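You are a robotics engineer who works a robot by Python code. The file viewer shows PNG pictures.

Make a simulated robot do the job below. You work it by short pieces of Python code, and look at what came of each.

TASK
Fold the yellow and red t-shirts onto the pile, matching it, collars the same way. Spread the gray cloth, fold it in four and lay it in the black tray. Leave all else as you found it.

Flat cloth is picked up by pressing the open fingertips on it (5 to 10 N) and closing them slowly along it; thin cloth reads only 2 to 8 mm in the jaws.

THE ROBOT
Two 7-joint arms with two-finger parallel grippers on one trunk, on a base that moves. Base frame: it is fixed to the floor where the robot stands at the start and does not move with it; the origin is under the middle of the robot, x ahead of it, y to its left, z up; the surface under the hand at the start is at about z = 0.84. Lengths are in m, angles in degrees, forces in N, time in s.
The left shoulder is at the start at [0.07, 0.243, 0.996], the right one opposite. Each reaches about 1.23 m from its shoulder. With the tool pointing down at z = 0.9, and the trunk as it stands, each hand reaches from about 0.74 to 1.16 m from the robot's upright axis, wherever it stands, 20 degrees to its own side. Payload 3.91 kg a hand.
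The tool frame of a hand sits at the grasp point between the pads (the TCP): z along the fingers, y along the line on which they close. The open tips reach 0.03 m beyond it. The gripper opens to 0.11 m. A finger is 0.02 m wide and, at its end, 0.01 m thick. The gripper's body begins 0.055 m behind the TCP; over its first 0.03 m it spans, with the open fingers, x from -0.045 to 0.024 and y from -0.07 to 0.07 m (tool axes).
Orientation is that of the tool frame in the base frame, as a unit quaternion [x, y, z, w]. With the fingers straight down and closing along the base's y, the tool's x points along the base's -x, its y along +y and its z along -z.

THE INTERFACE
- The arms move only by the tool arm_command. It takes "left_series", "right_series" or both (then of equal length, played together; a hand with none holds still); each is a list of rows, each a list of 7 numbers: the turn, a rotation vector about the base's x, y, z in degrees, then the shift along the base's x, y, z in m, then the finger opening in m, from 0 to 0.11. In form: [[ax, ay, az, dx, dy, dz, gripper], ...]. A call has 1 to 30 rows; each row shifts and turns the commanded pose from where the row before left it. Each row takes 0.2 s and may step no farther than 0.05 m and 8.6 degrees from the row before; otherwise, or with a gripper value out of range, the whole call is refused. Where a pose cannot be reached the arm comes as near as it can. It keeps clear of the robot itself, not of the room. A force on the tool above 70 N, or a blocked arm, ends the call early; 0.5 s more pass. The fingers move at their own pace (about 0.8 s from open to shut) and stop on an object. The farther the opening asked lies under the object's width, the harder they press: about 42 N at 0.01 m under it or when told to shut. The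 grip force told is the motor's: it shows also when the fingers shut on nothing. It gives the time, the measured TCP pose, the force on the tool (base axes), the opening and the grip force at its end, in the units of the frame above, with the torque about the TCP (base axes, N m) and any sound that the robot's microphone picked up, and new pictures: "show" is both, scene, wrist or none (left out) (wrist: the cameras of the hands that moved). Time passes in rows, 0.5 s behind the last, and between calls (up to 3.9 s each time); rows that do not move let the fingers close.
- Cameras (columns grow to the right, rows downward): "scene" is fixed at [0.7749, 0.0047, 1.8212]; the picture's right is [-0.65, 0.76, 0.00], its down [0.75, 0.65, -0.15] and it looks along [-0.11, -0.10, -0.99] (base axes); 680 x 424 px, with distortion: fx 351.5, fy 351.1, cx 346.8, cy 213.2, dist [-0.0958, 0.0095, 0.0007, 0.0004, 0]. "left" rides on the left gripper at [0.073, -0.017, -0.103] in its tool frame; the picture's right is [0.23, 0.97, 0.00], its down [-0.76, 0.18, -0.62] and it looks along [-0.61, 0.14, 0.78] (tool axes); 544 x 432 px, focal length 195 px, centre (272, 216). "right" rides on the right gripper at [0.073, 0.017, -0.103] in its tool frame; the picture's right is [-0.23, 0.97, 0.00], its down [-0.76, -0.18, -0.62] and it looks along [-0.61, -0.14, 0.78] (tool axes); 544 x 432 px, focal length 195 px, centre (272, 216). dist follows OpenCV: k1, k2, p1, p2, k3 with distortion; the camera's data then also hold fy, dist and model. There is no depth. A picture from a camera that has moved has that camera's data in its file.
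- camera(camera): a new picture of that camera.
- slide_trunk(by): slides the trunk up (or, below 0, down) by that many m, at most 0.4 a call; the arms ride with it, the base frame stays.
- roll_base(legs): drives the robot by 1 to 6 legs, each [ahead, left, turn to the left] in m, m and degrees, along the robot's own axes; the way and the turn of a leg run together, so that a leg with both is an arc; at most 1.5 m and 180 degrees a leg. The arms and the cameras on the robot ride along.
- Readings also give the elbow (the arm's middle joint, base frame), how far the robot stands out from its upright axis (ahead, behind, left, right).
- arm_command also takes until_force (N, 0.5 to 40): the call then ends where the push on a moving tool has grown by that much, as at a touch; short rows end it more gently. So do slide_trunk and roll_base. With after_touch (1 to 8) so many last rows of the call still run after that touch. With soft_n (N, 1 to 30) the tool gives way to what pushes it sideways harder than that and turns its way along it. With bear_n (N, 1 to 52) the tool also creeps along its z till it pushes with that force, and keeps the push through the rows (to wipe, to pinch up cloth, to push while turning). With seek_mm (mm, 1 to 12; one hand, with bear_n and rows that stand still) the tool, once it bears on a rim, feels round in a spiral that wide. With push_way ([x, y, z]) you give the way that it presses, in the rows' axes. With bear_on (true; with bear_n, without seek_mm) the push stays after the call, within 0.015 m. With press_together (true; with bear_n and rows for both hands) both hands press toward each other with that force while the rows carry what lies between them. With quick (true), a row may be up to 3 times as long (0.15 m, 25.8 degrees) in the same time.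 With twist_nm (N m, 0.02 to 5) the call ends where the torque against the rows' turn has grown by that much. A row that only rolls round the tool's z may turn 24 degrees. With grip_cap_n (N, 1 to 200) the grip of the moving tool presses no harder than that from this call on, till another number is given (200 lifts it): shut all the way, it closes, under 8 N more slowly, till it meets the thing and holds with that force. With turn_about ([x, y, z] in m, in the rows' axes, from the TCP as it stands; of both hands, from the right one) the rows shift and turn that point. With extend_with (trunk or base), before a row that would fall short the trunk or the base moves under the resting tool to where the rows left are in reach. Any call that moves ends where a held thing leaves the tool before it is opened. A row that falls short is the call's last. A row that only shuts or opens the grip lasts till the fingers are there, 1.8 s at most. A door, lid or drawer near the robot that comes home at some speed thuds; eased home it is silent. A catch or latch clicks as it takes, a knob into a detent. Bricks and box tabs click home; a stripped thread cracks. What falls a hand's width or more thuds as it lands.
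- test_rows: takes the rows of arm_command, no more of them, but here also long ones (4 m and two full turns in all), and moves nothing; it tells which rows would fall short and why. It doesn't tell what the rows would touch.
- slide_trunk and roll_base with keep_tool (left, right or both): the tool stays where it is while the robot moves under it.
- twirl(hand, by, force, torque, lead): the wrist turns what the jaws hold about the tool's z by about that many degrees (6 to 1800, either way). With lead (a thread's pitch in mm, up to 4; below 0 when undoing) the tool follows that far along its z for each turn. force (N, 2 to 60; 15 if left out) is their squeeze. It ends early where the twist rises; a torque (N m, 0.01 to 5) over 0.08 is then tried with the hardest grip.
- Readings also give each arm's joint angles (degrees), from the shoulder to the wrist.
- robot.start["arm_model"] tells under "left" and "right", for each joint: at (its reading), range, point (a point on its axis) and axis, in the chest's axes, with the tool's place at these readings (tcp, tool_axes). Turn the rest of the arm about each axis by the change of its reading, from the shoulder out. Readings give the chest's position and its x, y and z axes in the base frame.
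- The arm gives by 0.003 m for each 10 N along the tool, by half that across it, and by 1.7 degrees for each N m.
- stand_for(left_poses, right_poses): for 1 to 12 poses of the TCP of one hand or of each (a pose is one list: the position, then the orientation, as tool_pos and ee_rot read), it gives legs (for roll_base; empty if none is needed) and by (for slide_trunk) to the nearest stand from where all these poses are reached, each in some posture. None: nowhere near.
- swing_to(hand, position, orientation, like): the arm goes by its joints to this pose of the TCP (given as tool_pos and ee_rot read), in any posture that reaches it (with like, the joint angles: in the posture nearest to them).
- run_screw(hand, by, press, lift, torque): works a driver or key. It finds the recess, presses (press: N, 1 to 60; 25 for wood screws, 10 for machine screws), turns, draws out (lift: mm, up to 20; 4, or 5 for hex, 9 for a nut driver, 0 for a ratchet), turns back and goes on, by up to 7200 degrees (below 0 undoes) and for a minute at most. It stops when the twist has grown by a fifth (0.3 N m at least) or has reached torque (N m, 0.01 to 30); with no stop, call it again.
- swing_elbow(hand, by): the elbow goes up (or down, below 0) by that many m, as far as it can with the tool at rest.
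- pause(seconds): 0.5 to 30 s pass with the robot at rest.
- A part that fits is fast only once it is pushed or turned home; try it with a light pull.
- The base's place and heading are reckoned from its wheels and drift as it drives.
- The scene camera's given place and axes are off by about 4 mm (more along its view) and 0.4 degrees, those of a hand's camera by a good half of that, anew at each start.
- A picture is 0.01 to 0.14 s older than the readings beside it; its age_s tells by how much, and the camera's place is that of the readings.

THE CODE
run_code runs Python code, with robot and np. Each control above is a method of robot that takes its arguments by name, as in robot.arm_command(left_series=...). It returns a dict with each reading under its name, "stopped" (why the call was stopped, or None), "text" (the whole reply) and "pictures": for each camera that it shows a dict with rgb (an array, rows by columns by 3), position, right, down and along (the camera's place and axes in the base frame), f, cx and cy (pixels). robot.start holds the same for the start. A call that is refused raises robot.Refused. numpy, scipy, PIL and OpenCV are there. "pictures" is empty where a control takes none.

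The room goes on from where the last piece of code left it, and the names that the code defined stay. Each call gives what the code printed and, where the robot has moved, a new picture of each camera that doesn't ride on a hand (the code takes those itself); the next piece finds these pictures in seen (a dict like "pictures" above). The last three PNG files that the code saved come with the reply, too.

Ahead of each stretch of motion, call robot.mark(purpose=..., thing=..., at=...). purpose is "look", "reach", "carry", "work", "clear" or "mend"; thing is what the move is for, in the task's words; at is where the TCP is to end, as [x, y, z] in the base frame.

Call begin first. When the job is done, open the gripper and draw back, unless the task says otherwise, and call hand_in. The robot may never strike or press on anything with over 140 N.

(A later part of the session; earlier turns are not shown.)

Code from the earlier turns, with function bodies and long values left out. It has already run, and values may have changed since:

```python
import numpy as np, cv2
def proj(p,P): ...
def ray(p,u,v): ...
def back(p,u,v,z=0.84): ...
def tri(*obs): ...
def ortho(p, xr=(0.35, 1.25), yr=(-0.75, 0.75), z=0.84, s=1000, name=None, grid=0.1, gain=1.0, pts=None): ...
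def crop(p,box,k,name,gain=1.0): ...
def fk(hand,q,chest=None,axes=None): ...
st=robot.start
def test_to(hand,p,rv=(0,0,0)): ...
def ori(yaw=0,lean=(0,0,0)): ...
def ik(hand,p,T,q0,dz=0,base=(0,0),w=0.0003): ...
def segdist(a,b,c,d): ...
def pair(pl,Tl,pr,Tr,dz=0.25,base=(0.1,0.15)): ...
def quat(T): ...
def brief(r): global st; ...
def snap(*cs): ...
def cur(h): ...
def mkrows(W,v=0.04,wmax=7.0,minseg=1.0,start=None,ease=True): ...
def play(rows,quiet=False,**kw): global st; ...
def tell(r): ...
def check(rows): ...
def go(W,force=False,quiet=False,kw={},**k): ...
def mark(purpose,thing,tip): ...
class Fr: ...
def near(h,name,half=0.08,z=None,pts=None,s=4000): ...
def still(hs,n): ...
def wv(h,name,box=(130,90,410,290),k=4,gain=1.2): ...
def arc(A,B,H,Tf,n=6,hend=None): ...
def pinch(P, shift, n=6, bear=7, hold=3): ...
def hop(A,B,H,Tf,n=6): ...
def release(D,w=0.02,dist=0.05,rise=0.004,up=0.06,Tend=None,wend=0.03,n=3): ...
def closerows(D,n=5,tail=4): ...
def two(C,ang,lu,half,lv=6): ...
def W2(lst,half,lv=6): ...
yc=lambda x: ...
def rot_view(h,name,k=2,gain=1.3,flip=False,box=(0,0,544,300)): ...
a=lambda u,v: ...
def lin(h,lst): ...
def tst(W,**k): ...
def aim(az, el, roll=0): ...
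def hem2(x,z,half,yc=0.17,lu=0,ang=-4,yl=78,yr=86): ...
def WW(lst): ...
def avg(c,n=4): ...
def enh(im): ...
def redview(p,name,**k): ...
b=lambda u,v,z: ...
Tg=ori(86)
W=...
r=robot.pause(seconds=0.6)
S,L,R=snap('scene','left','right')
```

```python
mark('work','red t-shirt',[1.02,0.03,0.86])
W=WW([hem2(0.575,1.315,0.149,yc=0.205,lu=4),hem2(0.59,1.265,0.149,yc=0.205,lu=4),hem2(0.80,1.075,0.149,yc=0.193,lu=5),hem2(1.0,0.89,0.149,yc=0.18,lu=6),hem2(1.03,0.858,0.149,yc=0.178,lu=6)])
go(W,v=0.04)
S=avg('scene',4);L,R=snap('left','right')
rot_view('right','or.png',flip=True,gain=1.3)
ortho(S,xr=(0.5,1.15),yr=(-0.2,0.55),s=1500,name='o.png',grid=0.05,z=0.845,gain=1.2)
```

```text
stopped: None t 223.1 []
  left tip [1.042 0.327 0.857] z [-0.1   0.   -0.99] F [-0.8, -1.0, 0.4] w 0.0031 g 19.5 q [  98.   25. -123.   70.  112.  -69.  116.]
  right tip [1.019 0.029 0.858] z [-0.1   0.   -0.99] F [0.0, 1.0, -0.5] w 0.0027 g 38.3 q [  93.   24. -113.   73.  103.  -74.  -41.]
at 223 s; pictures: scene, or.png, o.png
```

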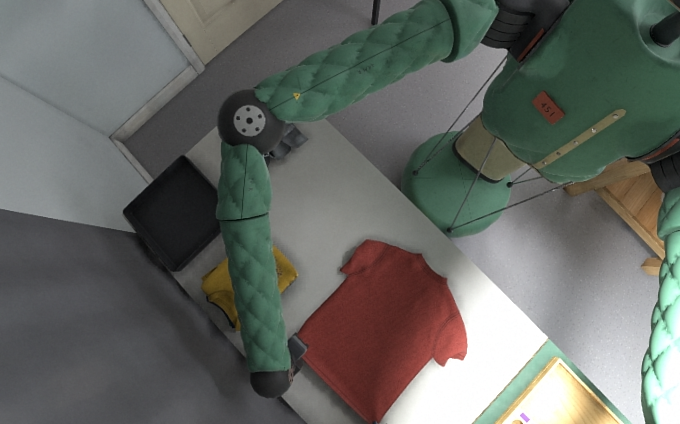

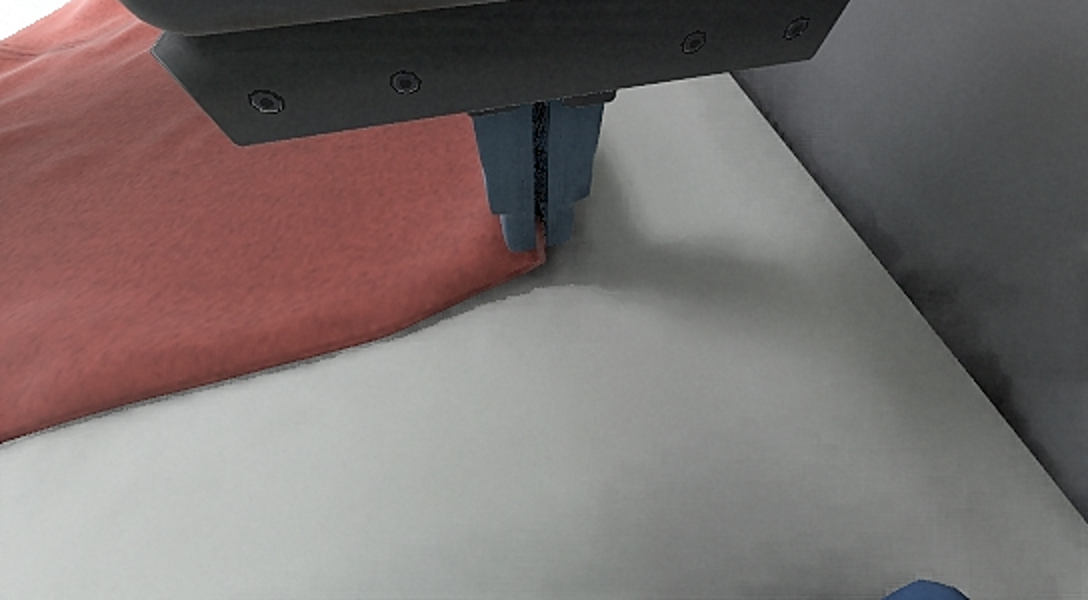

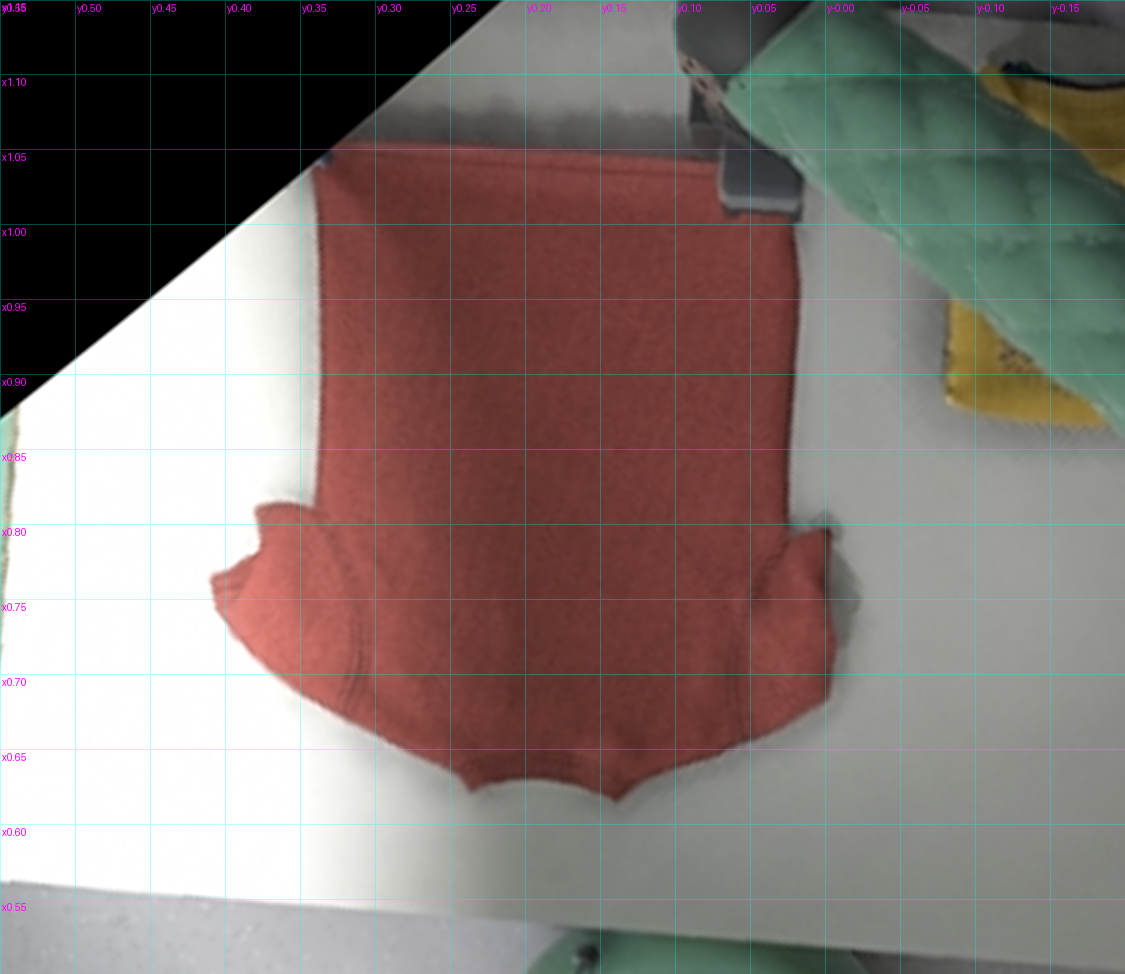

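```python
Q=Fr((0.62,0.183),-1.7)
pl=cur('left')[0]
mark('clear','red t-shirt',pl+[0.02,0,0.04])
go({'left':[(pl+[0.006,-0.003,-0.006],None,None)]},v=0.015,ease=False,quiet=True)
pl=cur('left')[0]
rows={'left_series':[[0,0,0,0,0,0,0.018]]*3}
r2=mkrows({'left':[(pl+[0.025,0,0.003],None,None),(pl+[0.025,0,0.05],ori(70),0.03)]},v=[0.016,0.03],start={'left':(*cur('left'),0.018)},ease=False)
play({'left_series':rows['left_series']+r2['left_series']},quiet=True)
mark('reach','red t-shirt',[0.715,0.003,0.845])
go({'left':[([0.86,0.24,0.95],ori(40),0.032),([0.73,0.04,0.93],ori(2),0.032),([0.715,0.002,0.89],ori(-2),0.032)]},v=[0.045,0.045,0.03])
S=avg('scene',2);L,R=snap('left','right')
near('left','ol.png',z=0.852); wv('left','a.png',(130,50,410,260),4,1.4)
ortho(S,xr=(0.5,1.15),yr=(-0.2,0.55),s=1500,name='o.png',grid=0.05,z=0.845,gain=1.2)
```

```text
stopped: None t 230.3 []
  left tip [0.715 0.002 0.89 ] z [ 0. -0. -1.] F [-0.6, 0.1, 0.2] w 0.0331 g 0.1 q [ 103.   10. -118.  108.   94.  -62.   93.]
  right tip [1.019 0.028 0.858] z [-0.1   0.   -0.99] F [0.1, 0.1, -0.5] w 0.0027 g 37.8 q [  93.   24. -113.   73.  103.  -73.  -41.]
at 230 s; pictures: scene, ol.png, a.png, o.png
```

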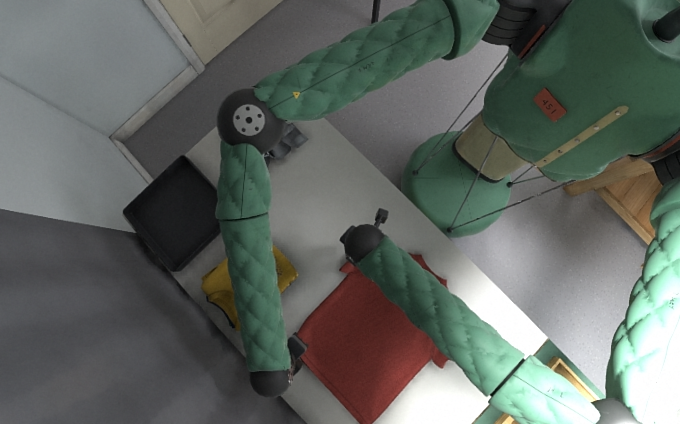

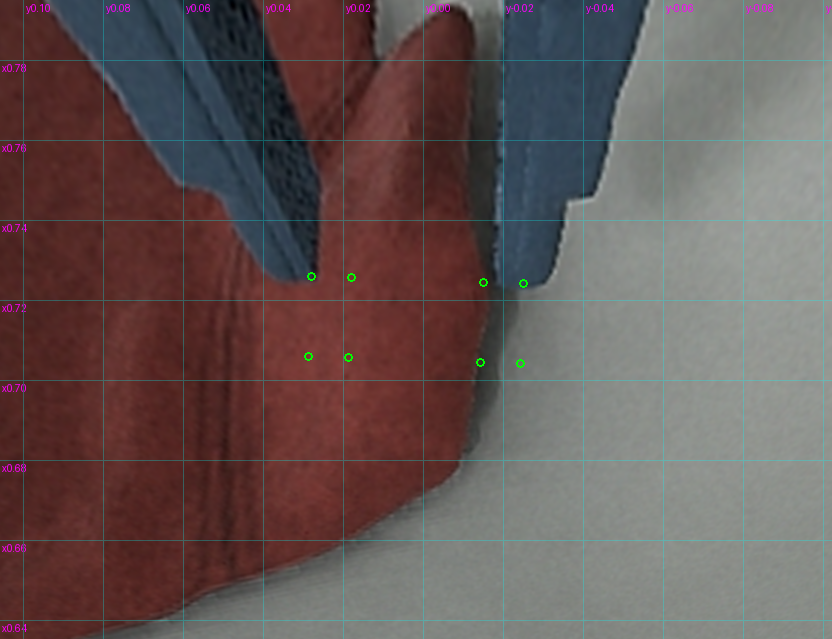

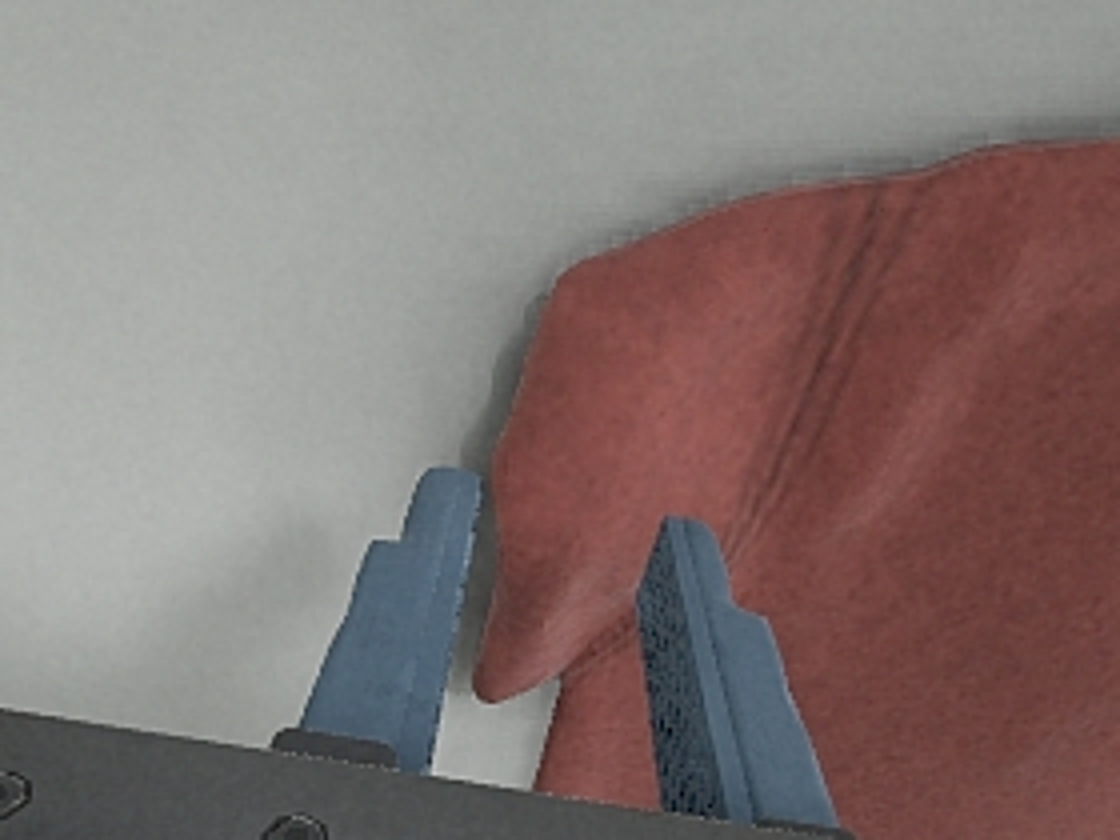

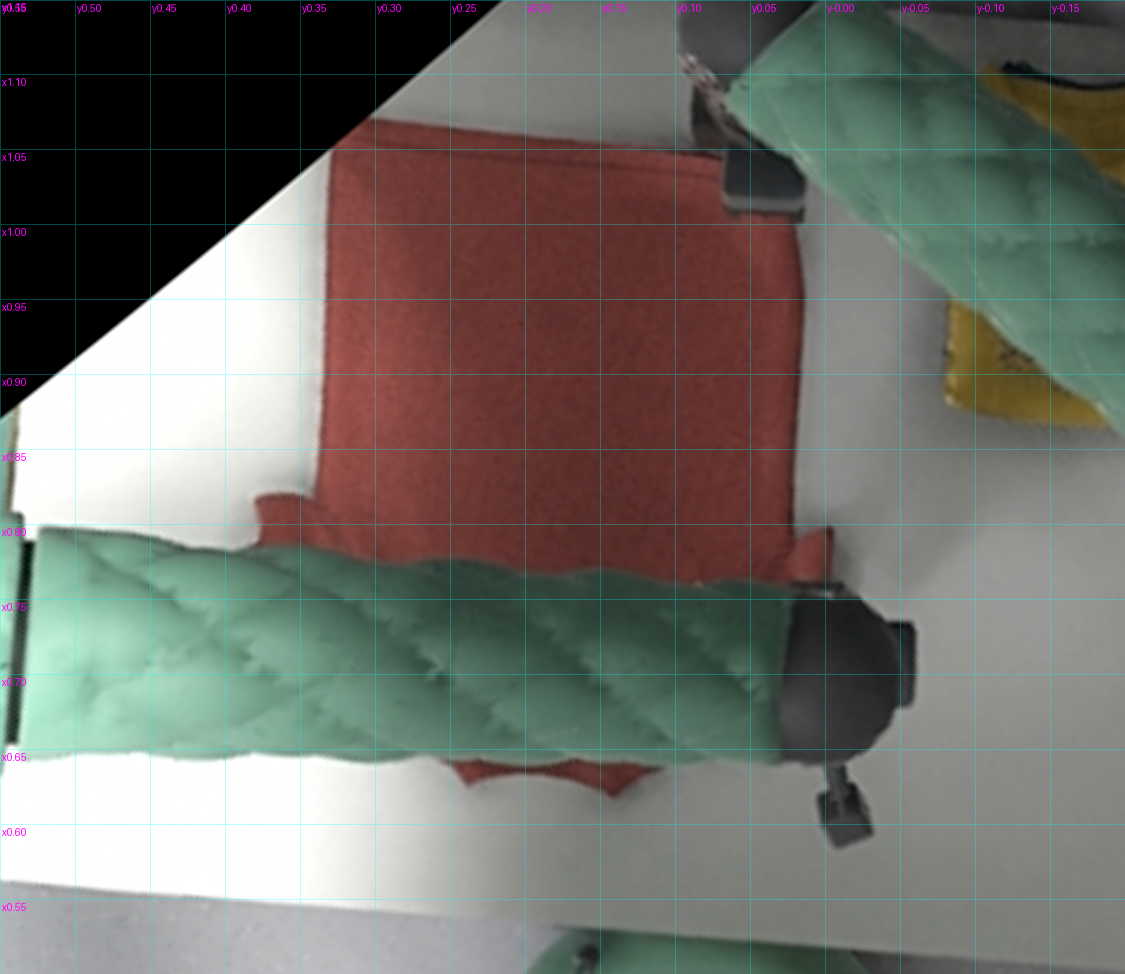

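```python
Q=Fr((0.62,0.185),-2.6)
r=pinch({'left':([0.702,0.001,0.848],Q.T())},{'left':Q.v*0.014},n=5)
assert st['left_gripper_width']>0.0012
A_l=cur('left')[0];A_r,T_r=cur('right')
B_l=np.array([0.708,0.150,0.865]);B_r=np.array([1.028,0.120,0.860])
mark('work','red t-shirt',B_l)
wr=hop(A_r,B_r,0.022,lambda s:Q.T(88*(1-s),lu=6*(1-s),lv=25*s))
r=go({'left':hop(A_l,B_l,0.048,lambda s:Q.T(lv=35*s)),'right':wr},v=0.028,wmax=8)
S=avg('scene',2);L,R=snap('left','right')
wv('left','ol.png',(0,0,544,330),2,1.3);wv('right','or.png',(0,0,544,330),2,1.3)
ortho(S,xr=(0.55,1.15),yr=(-0.05,0.45),s=1600,name='o.png',grid=0.05,z=0.845,gain=1.2)
```

```text
pressed [('left', array([0.702, 0.001, 0.843]), [-1.1, -0.3, 4.6])]
stopped: None t 234.3 []
  left tip [0.703 0.014 0.843] z [ 0.  0. -1.] F [-0.5, -1.1, 6.4] w 0.0035 g 29.0 q [ 100.   10. -120.  109.   90.  -60.   94.]
  right tip [1.019 0.028 0.858] z [-0.1   0.   -0.99] F [-0.3, 0.4, -0.7] w 0.0027 g 38.6 q [  93.   24. -113.   73.  103.  -73.  -41.]
stopped: None t 238.4 []
  left tip [0.708 0.151 0.862] z [-0.03 -0.58 -0.82] F [0.4, -0.4, 0.4] w 0.0035 g 29.2 q [  92.   41. -117.  121.   89.  -34.   71.]
  right tip [1.031 0.121 0.86 ] z [-0.02 -0.43 -0.9 ] F [-0.7, -0.5, -0.3] w 0.0027 g 37.9 q [  95.    6. -123.   64.   96.  -85.   58.]
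at 238 s; pictures: scene, ol.png, or.png, o.png
```

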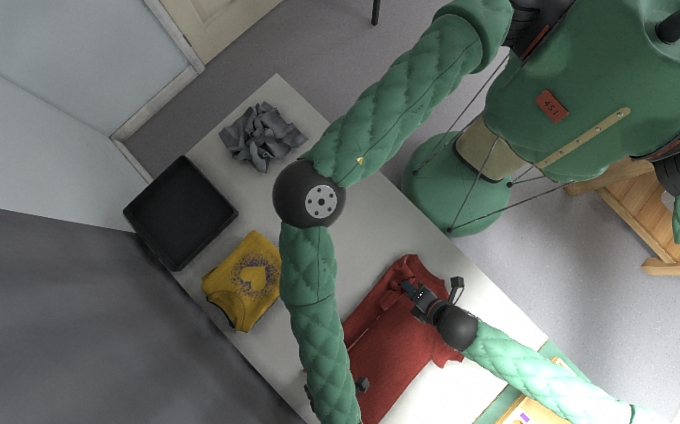

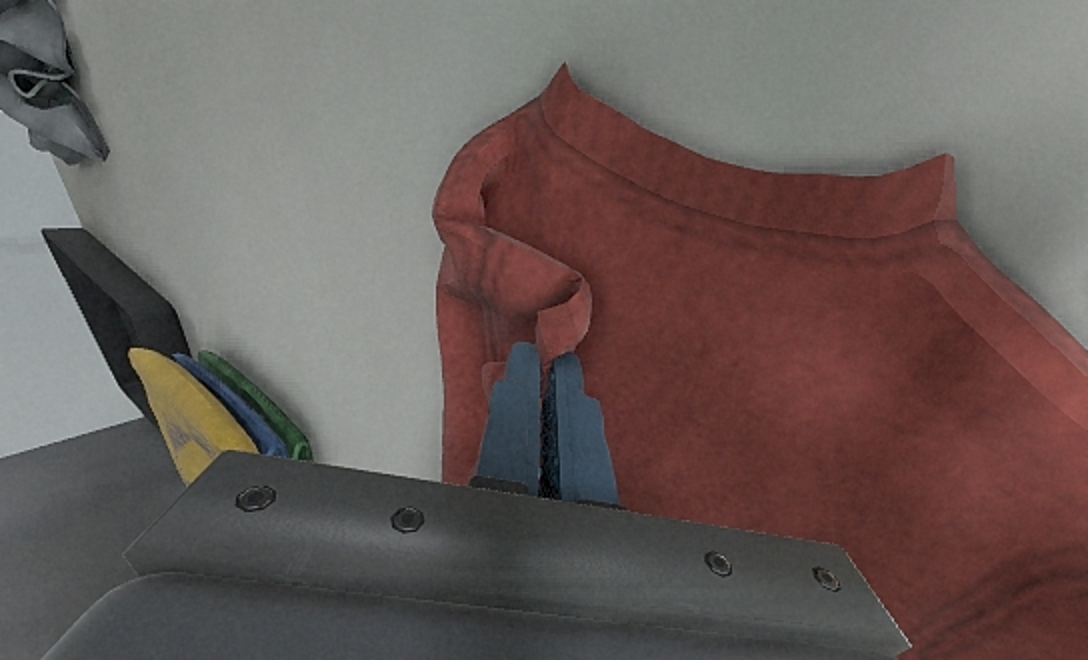

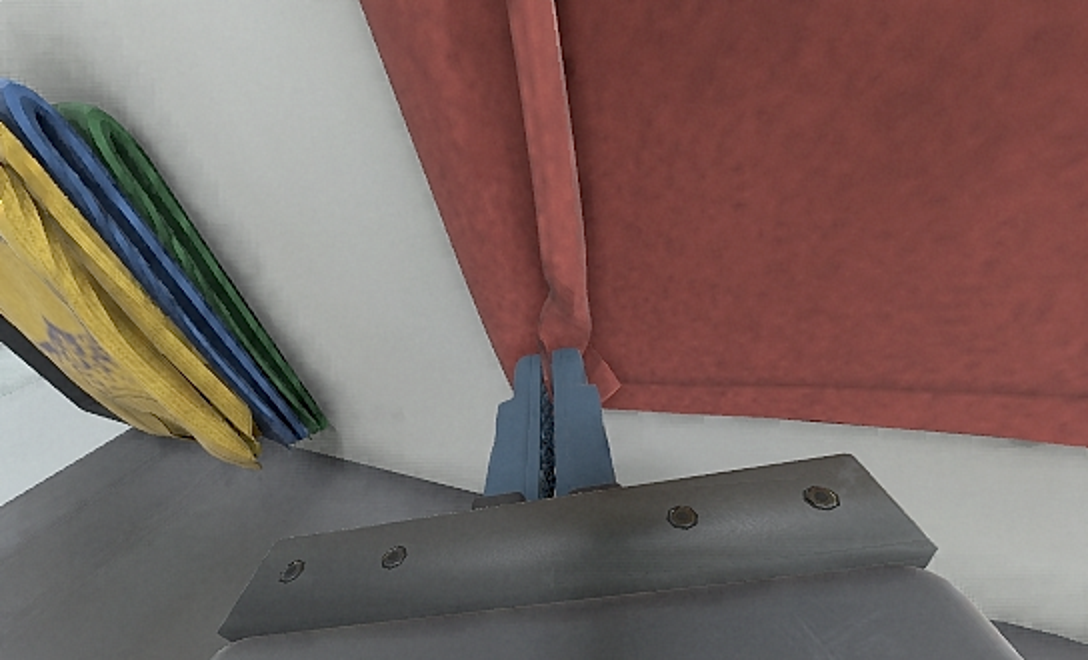

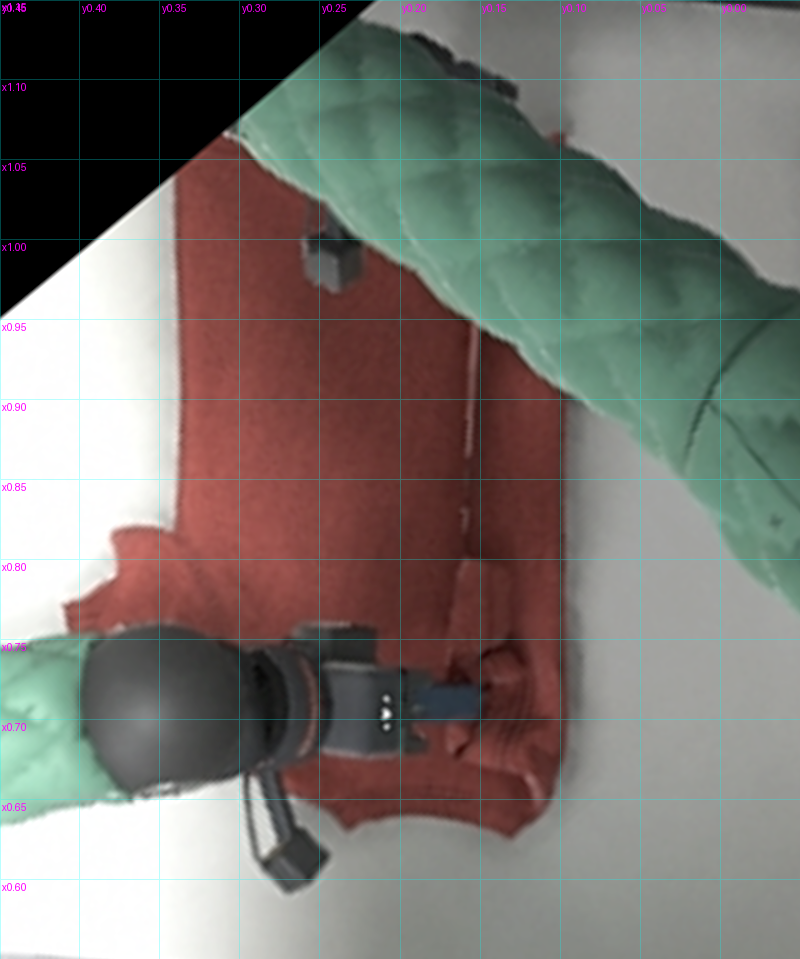

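```python
pl=cur('left')[0];pr=cur('right')[0]
go({'left':[(pl+[0,0.012,0.001],None,None)],'right':[(pr+[0.004,0.004,0],None,None)]},v=0.012,ease=False,quiet=True)
mark('clear','red t-shirt',pl+[0,0.08,0.06])
release({'left':Q.v,'right':Q.v},Tend={'left':Q.T(lv=20),'right':Q.T(lv=12)},up=0.05,dist=0.045)
La,Ra=snap('left','right')
mark('reach','red t-shirt',[0.755,0.385,0.845])
go({'left':[([0.735,0.33,0.915],Q.T(lv=5),0.03),([0.755,0.383,0.885],Q.T(),0.03)],'right':[([1.045,0.27,0.91],Q.T(lv=3),0.028),([1.055,0.312,0.88],Q.T(),0.028)]},v=[0.04,0.03])
S=avg('scene',2);L,R=snap('left','right')
near('left','ol.png',z=0.846);near('right','or.png',z=0.843)
crop(La,(0,0,544,330),2,'a.png',1.3)
```

```text
stopped: None t 246.9 []
  left tip [0.71  0.226 0.914] z [-0.01 -0.34 -0.94] F [-0.7, 0.2, 0.2] w 0.0296 g 0.1 q [ 103.   44. -119.  125.   91.  -49.   74.]
  right tip [1.037 0.189 0.91 ] z [-0.01 -0.21 -0.98] F [0.1, 0.0, -0.7] w 0.0296 g 0.0 q [  96.    7. -115.   64.  100.  -81.   57.]
stopped: None t 249.5 []
  left tip [0.755 0.385 0.884] z [-0.01  0.   -1.  ] F [-0.8, 0.3, -0.1] w 0.0296 g 0.0 q [ 104.   50. -124.  120.   86.  -66.   65.]
  right tip [1.055 0.312 0.879] z [ 0.  0. -1.] F [-0.3, 0.2, -0.3] w 0.0296 g 0.1 q [  90.   -2. -110.   52.  103.  -74.   54.]
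at 250 s; pictures: scene, ol.png, or.png, a.png
```

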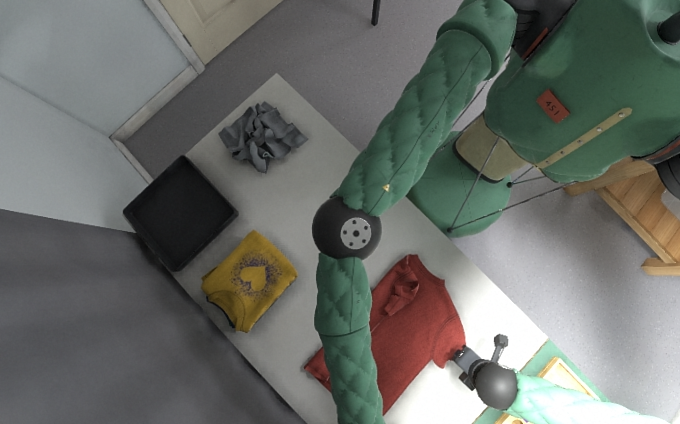

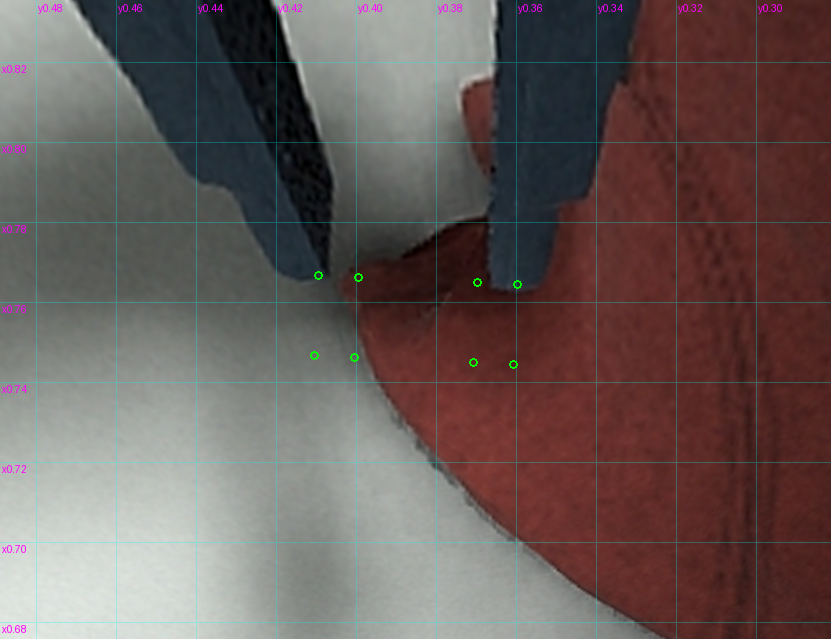

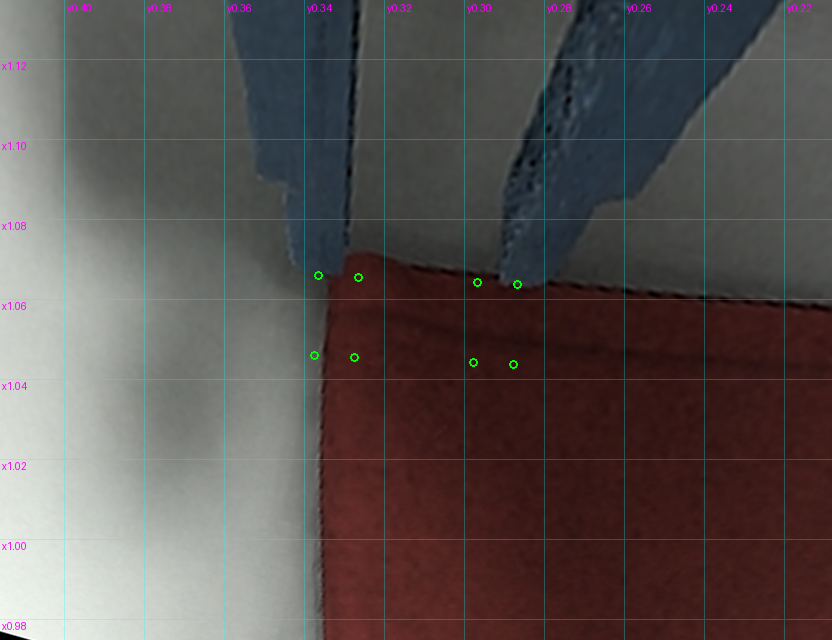

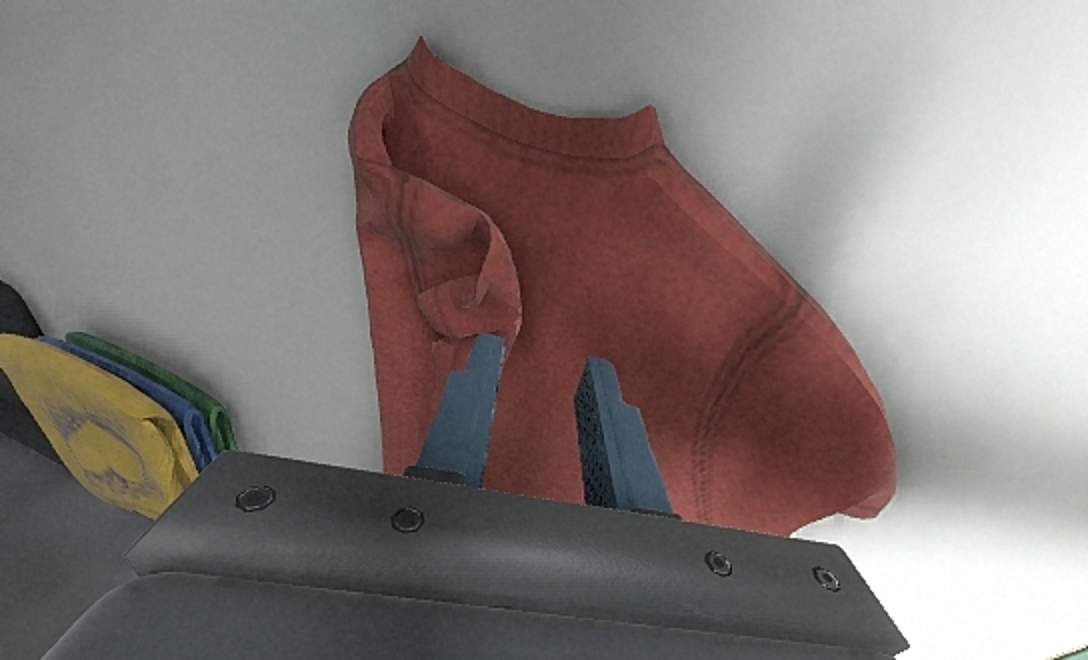

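```python
Q=Fr((0.62,0.18),0)
mark('reach','red t-shirt',[0.752,0.37,0.843])
go({'left':[([0.752,0.381,0.862],Q.T(),0.03)],'right':[([1.052,0.316,0.86],Q.T(),0.024)]},v=0.02,ease=False,quiet=True)
r=pinch({'left':([0.752,0.381,0.847],Q.T()),'right':([1.052,0.316,0.846],Q.T())},{'left':-Q.v*0.0135,'right':-Q.v*0.0105},n=5)
assert st['left_gripper_width']>0.0012 and st['right_gripper_width']>0.0012
A_l=cur('left')[0];A_r=cur('right')[0]
B_l=np.array([0.752,0.187,0.870]);B_r=np.array([1.052,0.244,0.859])
mark('work','red t-shirt',B_l)
r=go({'left':hop(A_l,B_l,0.058,lambda s:Q.T(lv=-35*s)),'right':hop(A_r,B_r,0.018,lambda s:Q.T(lv=-35*s))},v=0.028)
S=avg('scene',2);L,R=snap('left','right')
wv('left','ol.png',(0,0,544,330),2,1.3);wv('right','or.png',(0,0,544,330),2,1.3)
ortho(S,xr=(0.55,1.15),yr=(-0.05,0.45),s=1600,name='o.png',grid=0.05,z=0.845,gain=1.2)
```

```text
pressed [('left', array([0.752, 0.381, 0.842]), [-1.7, 0.0, 5.5]), ('right', array([1.053, 0.317, 0.842]), [-1.8, -0.4, 7.8])]
stopped: None t 254.8 []
  left tip [0.752 0.368 0.842] z [-0.    0.01 -1.  ] F [-0.6, 1.8, 7.2] w 0.0023 g 41.9 q [ 101.   48. -124.  118.   83.  -64.   71.]
  right tip [1.053 0.307 0.843] z [ 0.   -0.01 -1.  ] F [-0.1, 1.9, 6.6] w 0.0016 g 42.5 q [  88.   -2. -111.   50.  102.  -72.   51.]
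stopped: None t 258.0 []
  left tip [0.752 0.187 0.868] z [ 0.    0.57 -0.82] F [-0.9, 0.2, 0.5] w 0.0023 g 41.3 q [ 102.   12. -125.  106.   92.  -91.   90.]
  right tip [1.051 0.244 0.856] z [ 0.    0.58 -0.82] F [0.0, 0.8, -0.1] w 0.0016 g 42.1 q [ 80.  18. -95.  65. 112. -54.  37.]
at 258 s; pictures: scene, ol.png, or.png, o.png
```

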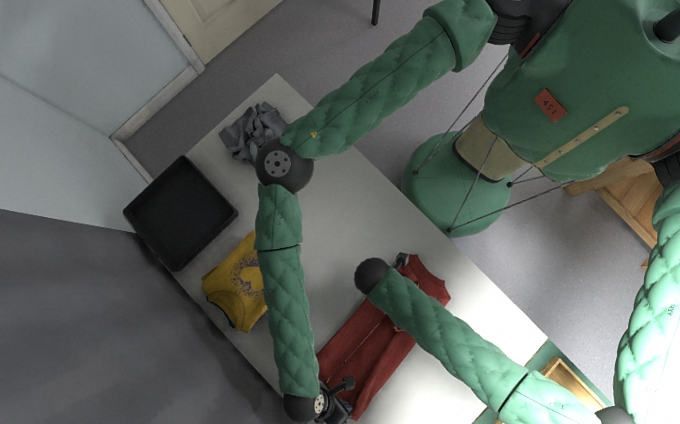

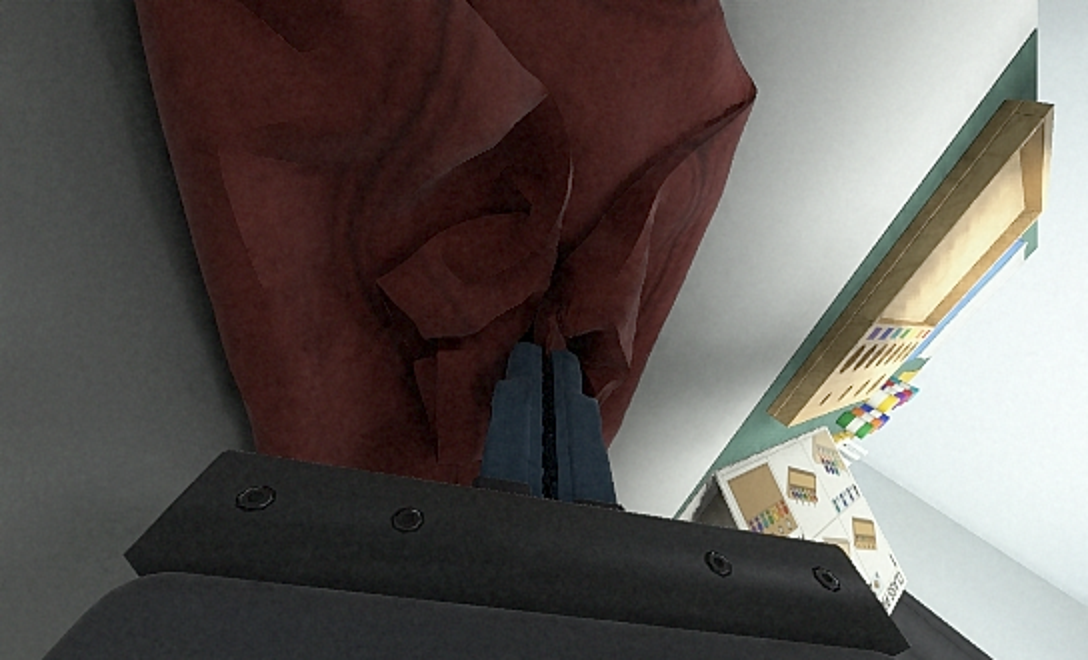

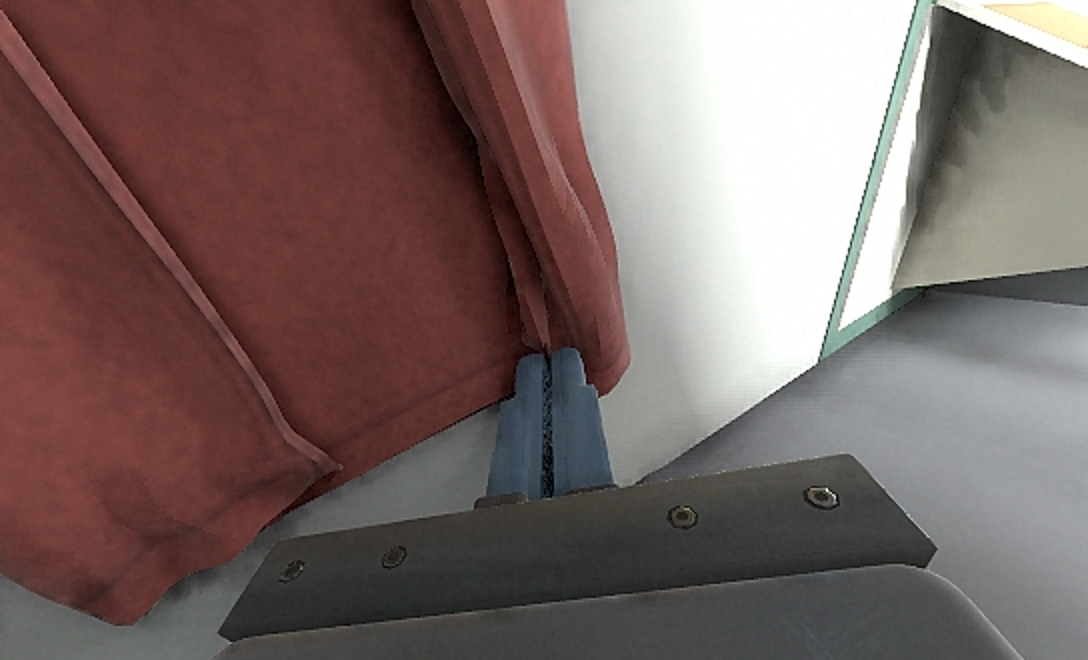

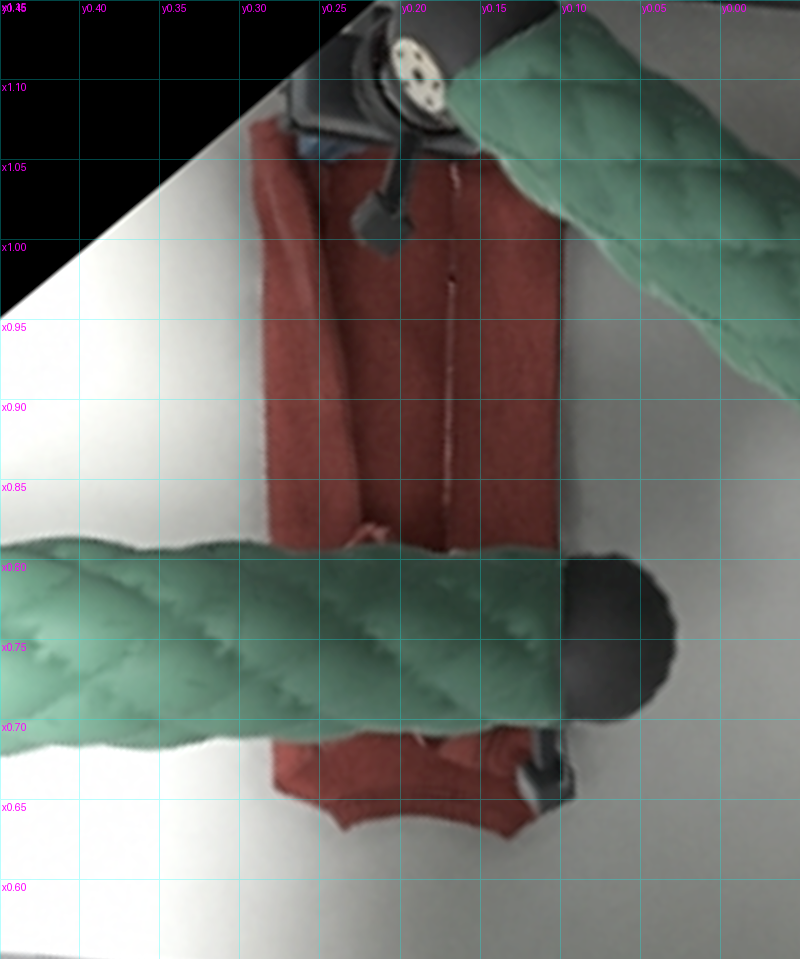

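```python
pl=cur('left')[0];pr=cur('right')[0]
mark('work','red t-shirt',pl+[0,-0.018,0])
go({'left':[(pl+[0,-0.018,0.003],None,None)],'right':[(pr+[0,-0.036,0.003],None,None)]},v=0.014,ease=False,quiet=True)
mark('clear','red t-shirt',pl+[0,-0.08,0.06])
release({'left':-Q.v,'right':-Q.v},Tend={'left':Q.T(lv=-12),'right':Q.T(lv=-12)},up=0.06,dist=0.04)
S=avg('scene',2);L,R=snap('left','right')
wv('left','ol.png',(0,0,544,330),2,1.4);wv('right','or.png',(0,0,544,330),2,1.3)
ortho(S,xr=(0.55,1.15),yr=(-0.05,0.45),s=1600,name='o.png',grid=0.05,z=0.845,gain=1.2)
```

```text
stopped: None t 262.7 []
  left tip [0.751 0.109 0.931] z [-0.01  0.21 -0.98] F [-1.0, 0.5, 0.1] w 0.03 g 0.1 q [ 102.   18. -114.  109.   94.  -79.   88.]
  right tip [1.052 0.148 0.919] z [ 0.    0.21 -0.98] F [-0.1, 0.2, -0.2] w 0.0304 g 0.1 q [  92.   20. -105.   70.  104.  -68.   47.]
at 263 s; pictures: scene, ol.png, or.png, o.png
```

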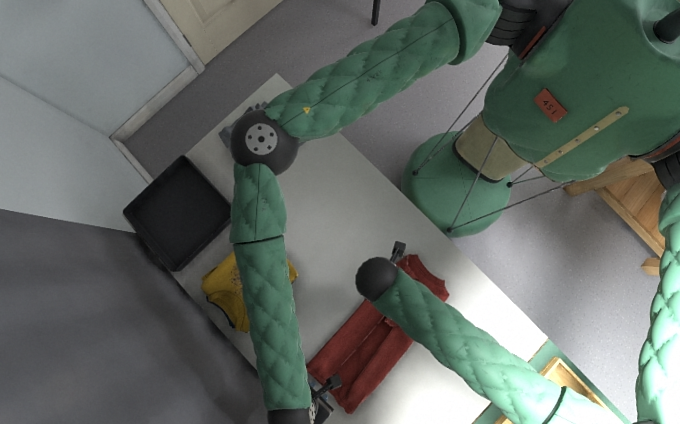

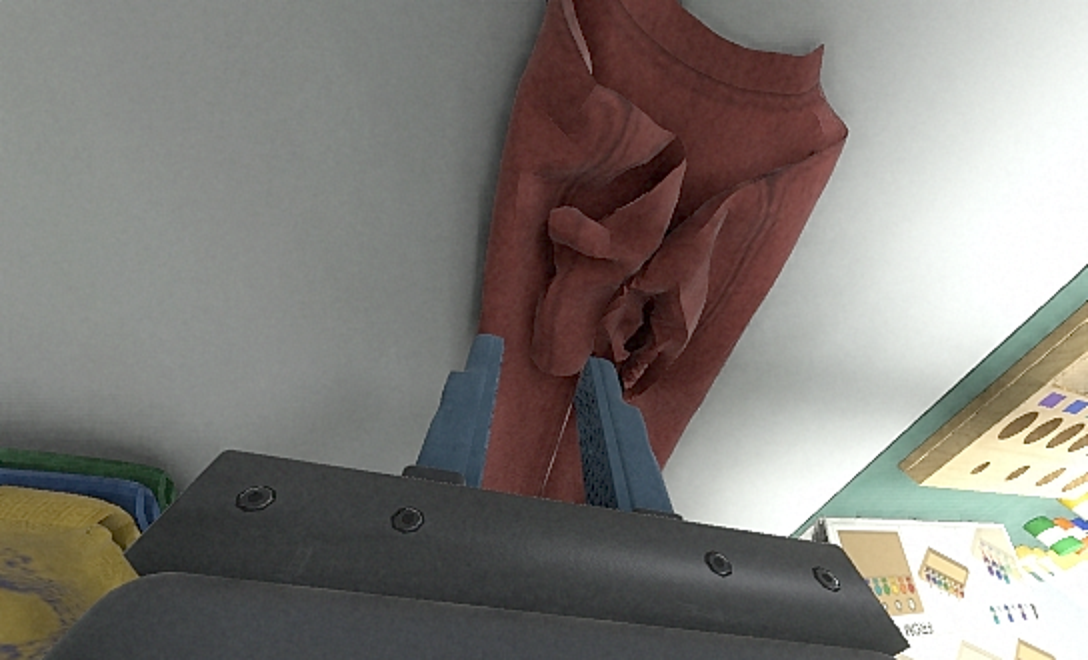

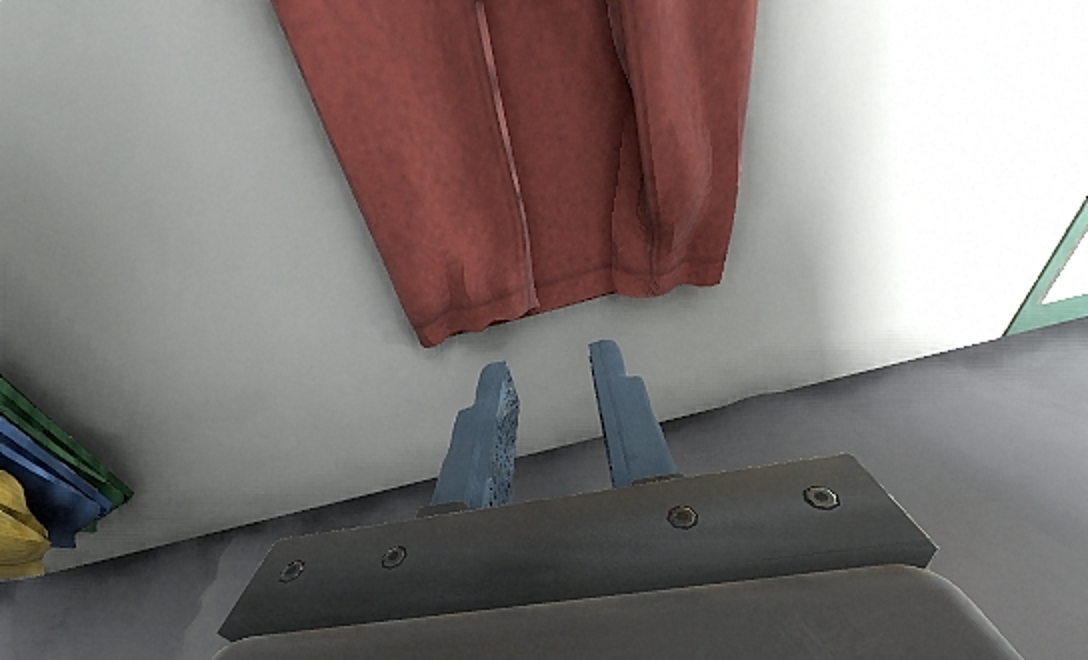

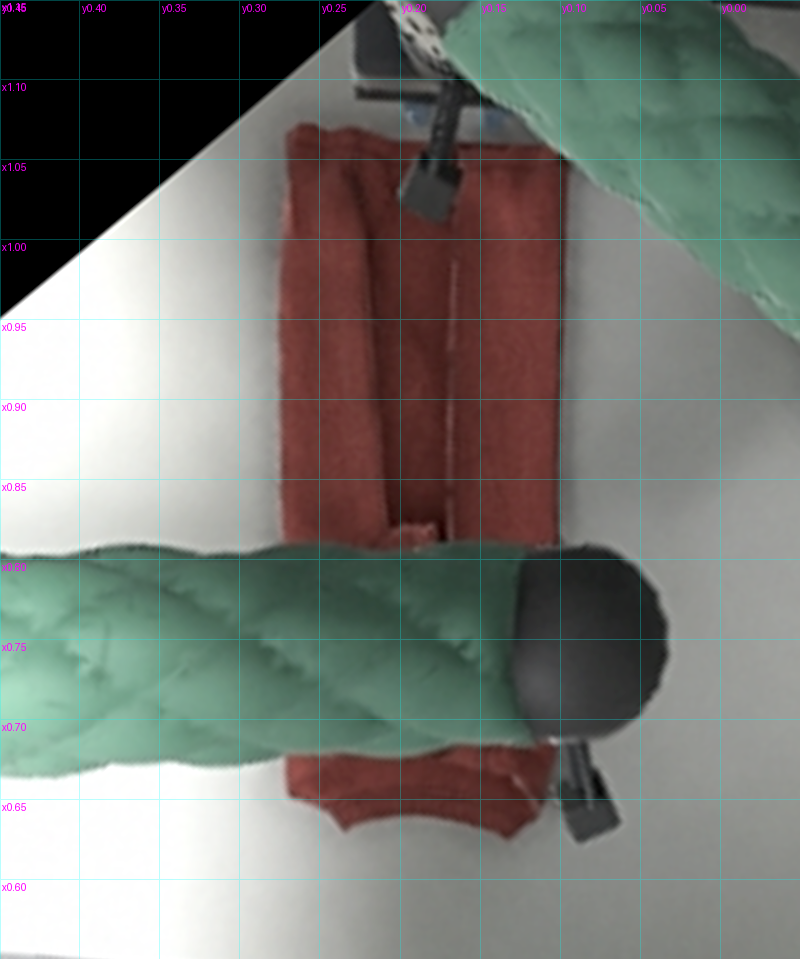

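```python
La=L
mark('reach','red t-shirt',[0.80,0.30,0.95])
go({'left':[([0.82,0.30,0.96],Q.T(-35,lv=3),0.03)],'right':[([1.04,0.10,0.92],Q.T(35,lv=-6),0.03)]},v=0.04)
S=avg('scene',6);L,R=snap('left','right')
redview(S,'o.png',xr=(0.6,0.86),yr=(0.07,0.30),s=4000,z=0.855)
crop(La,(240,60,400,210),7,'a.png',1.6)
```

```text
stopped: None t 265.6 []
  left tip [0.821 0.3   0.96 ] z [-0.   -0.06 -1.  ] F [-0.7, -0.5, -0.2] w 0.03 g 0.0 q [ 102.   43. -112.  112.   94.  -71.   32.]
  right tip [1.04  0.101 0.921] z [-0.    0.1  -0.99] F [-0.1, 0.4, -0.3] w 0.0304 g 0.0 q [  92.   23. -105.   73.  100.  -72.   14.]
at 266 s; pictures: scene, o.png, a.png
```

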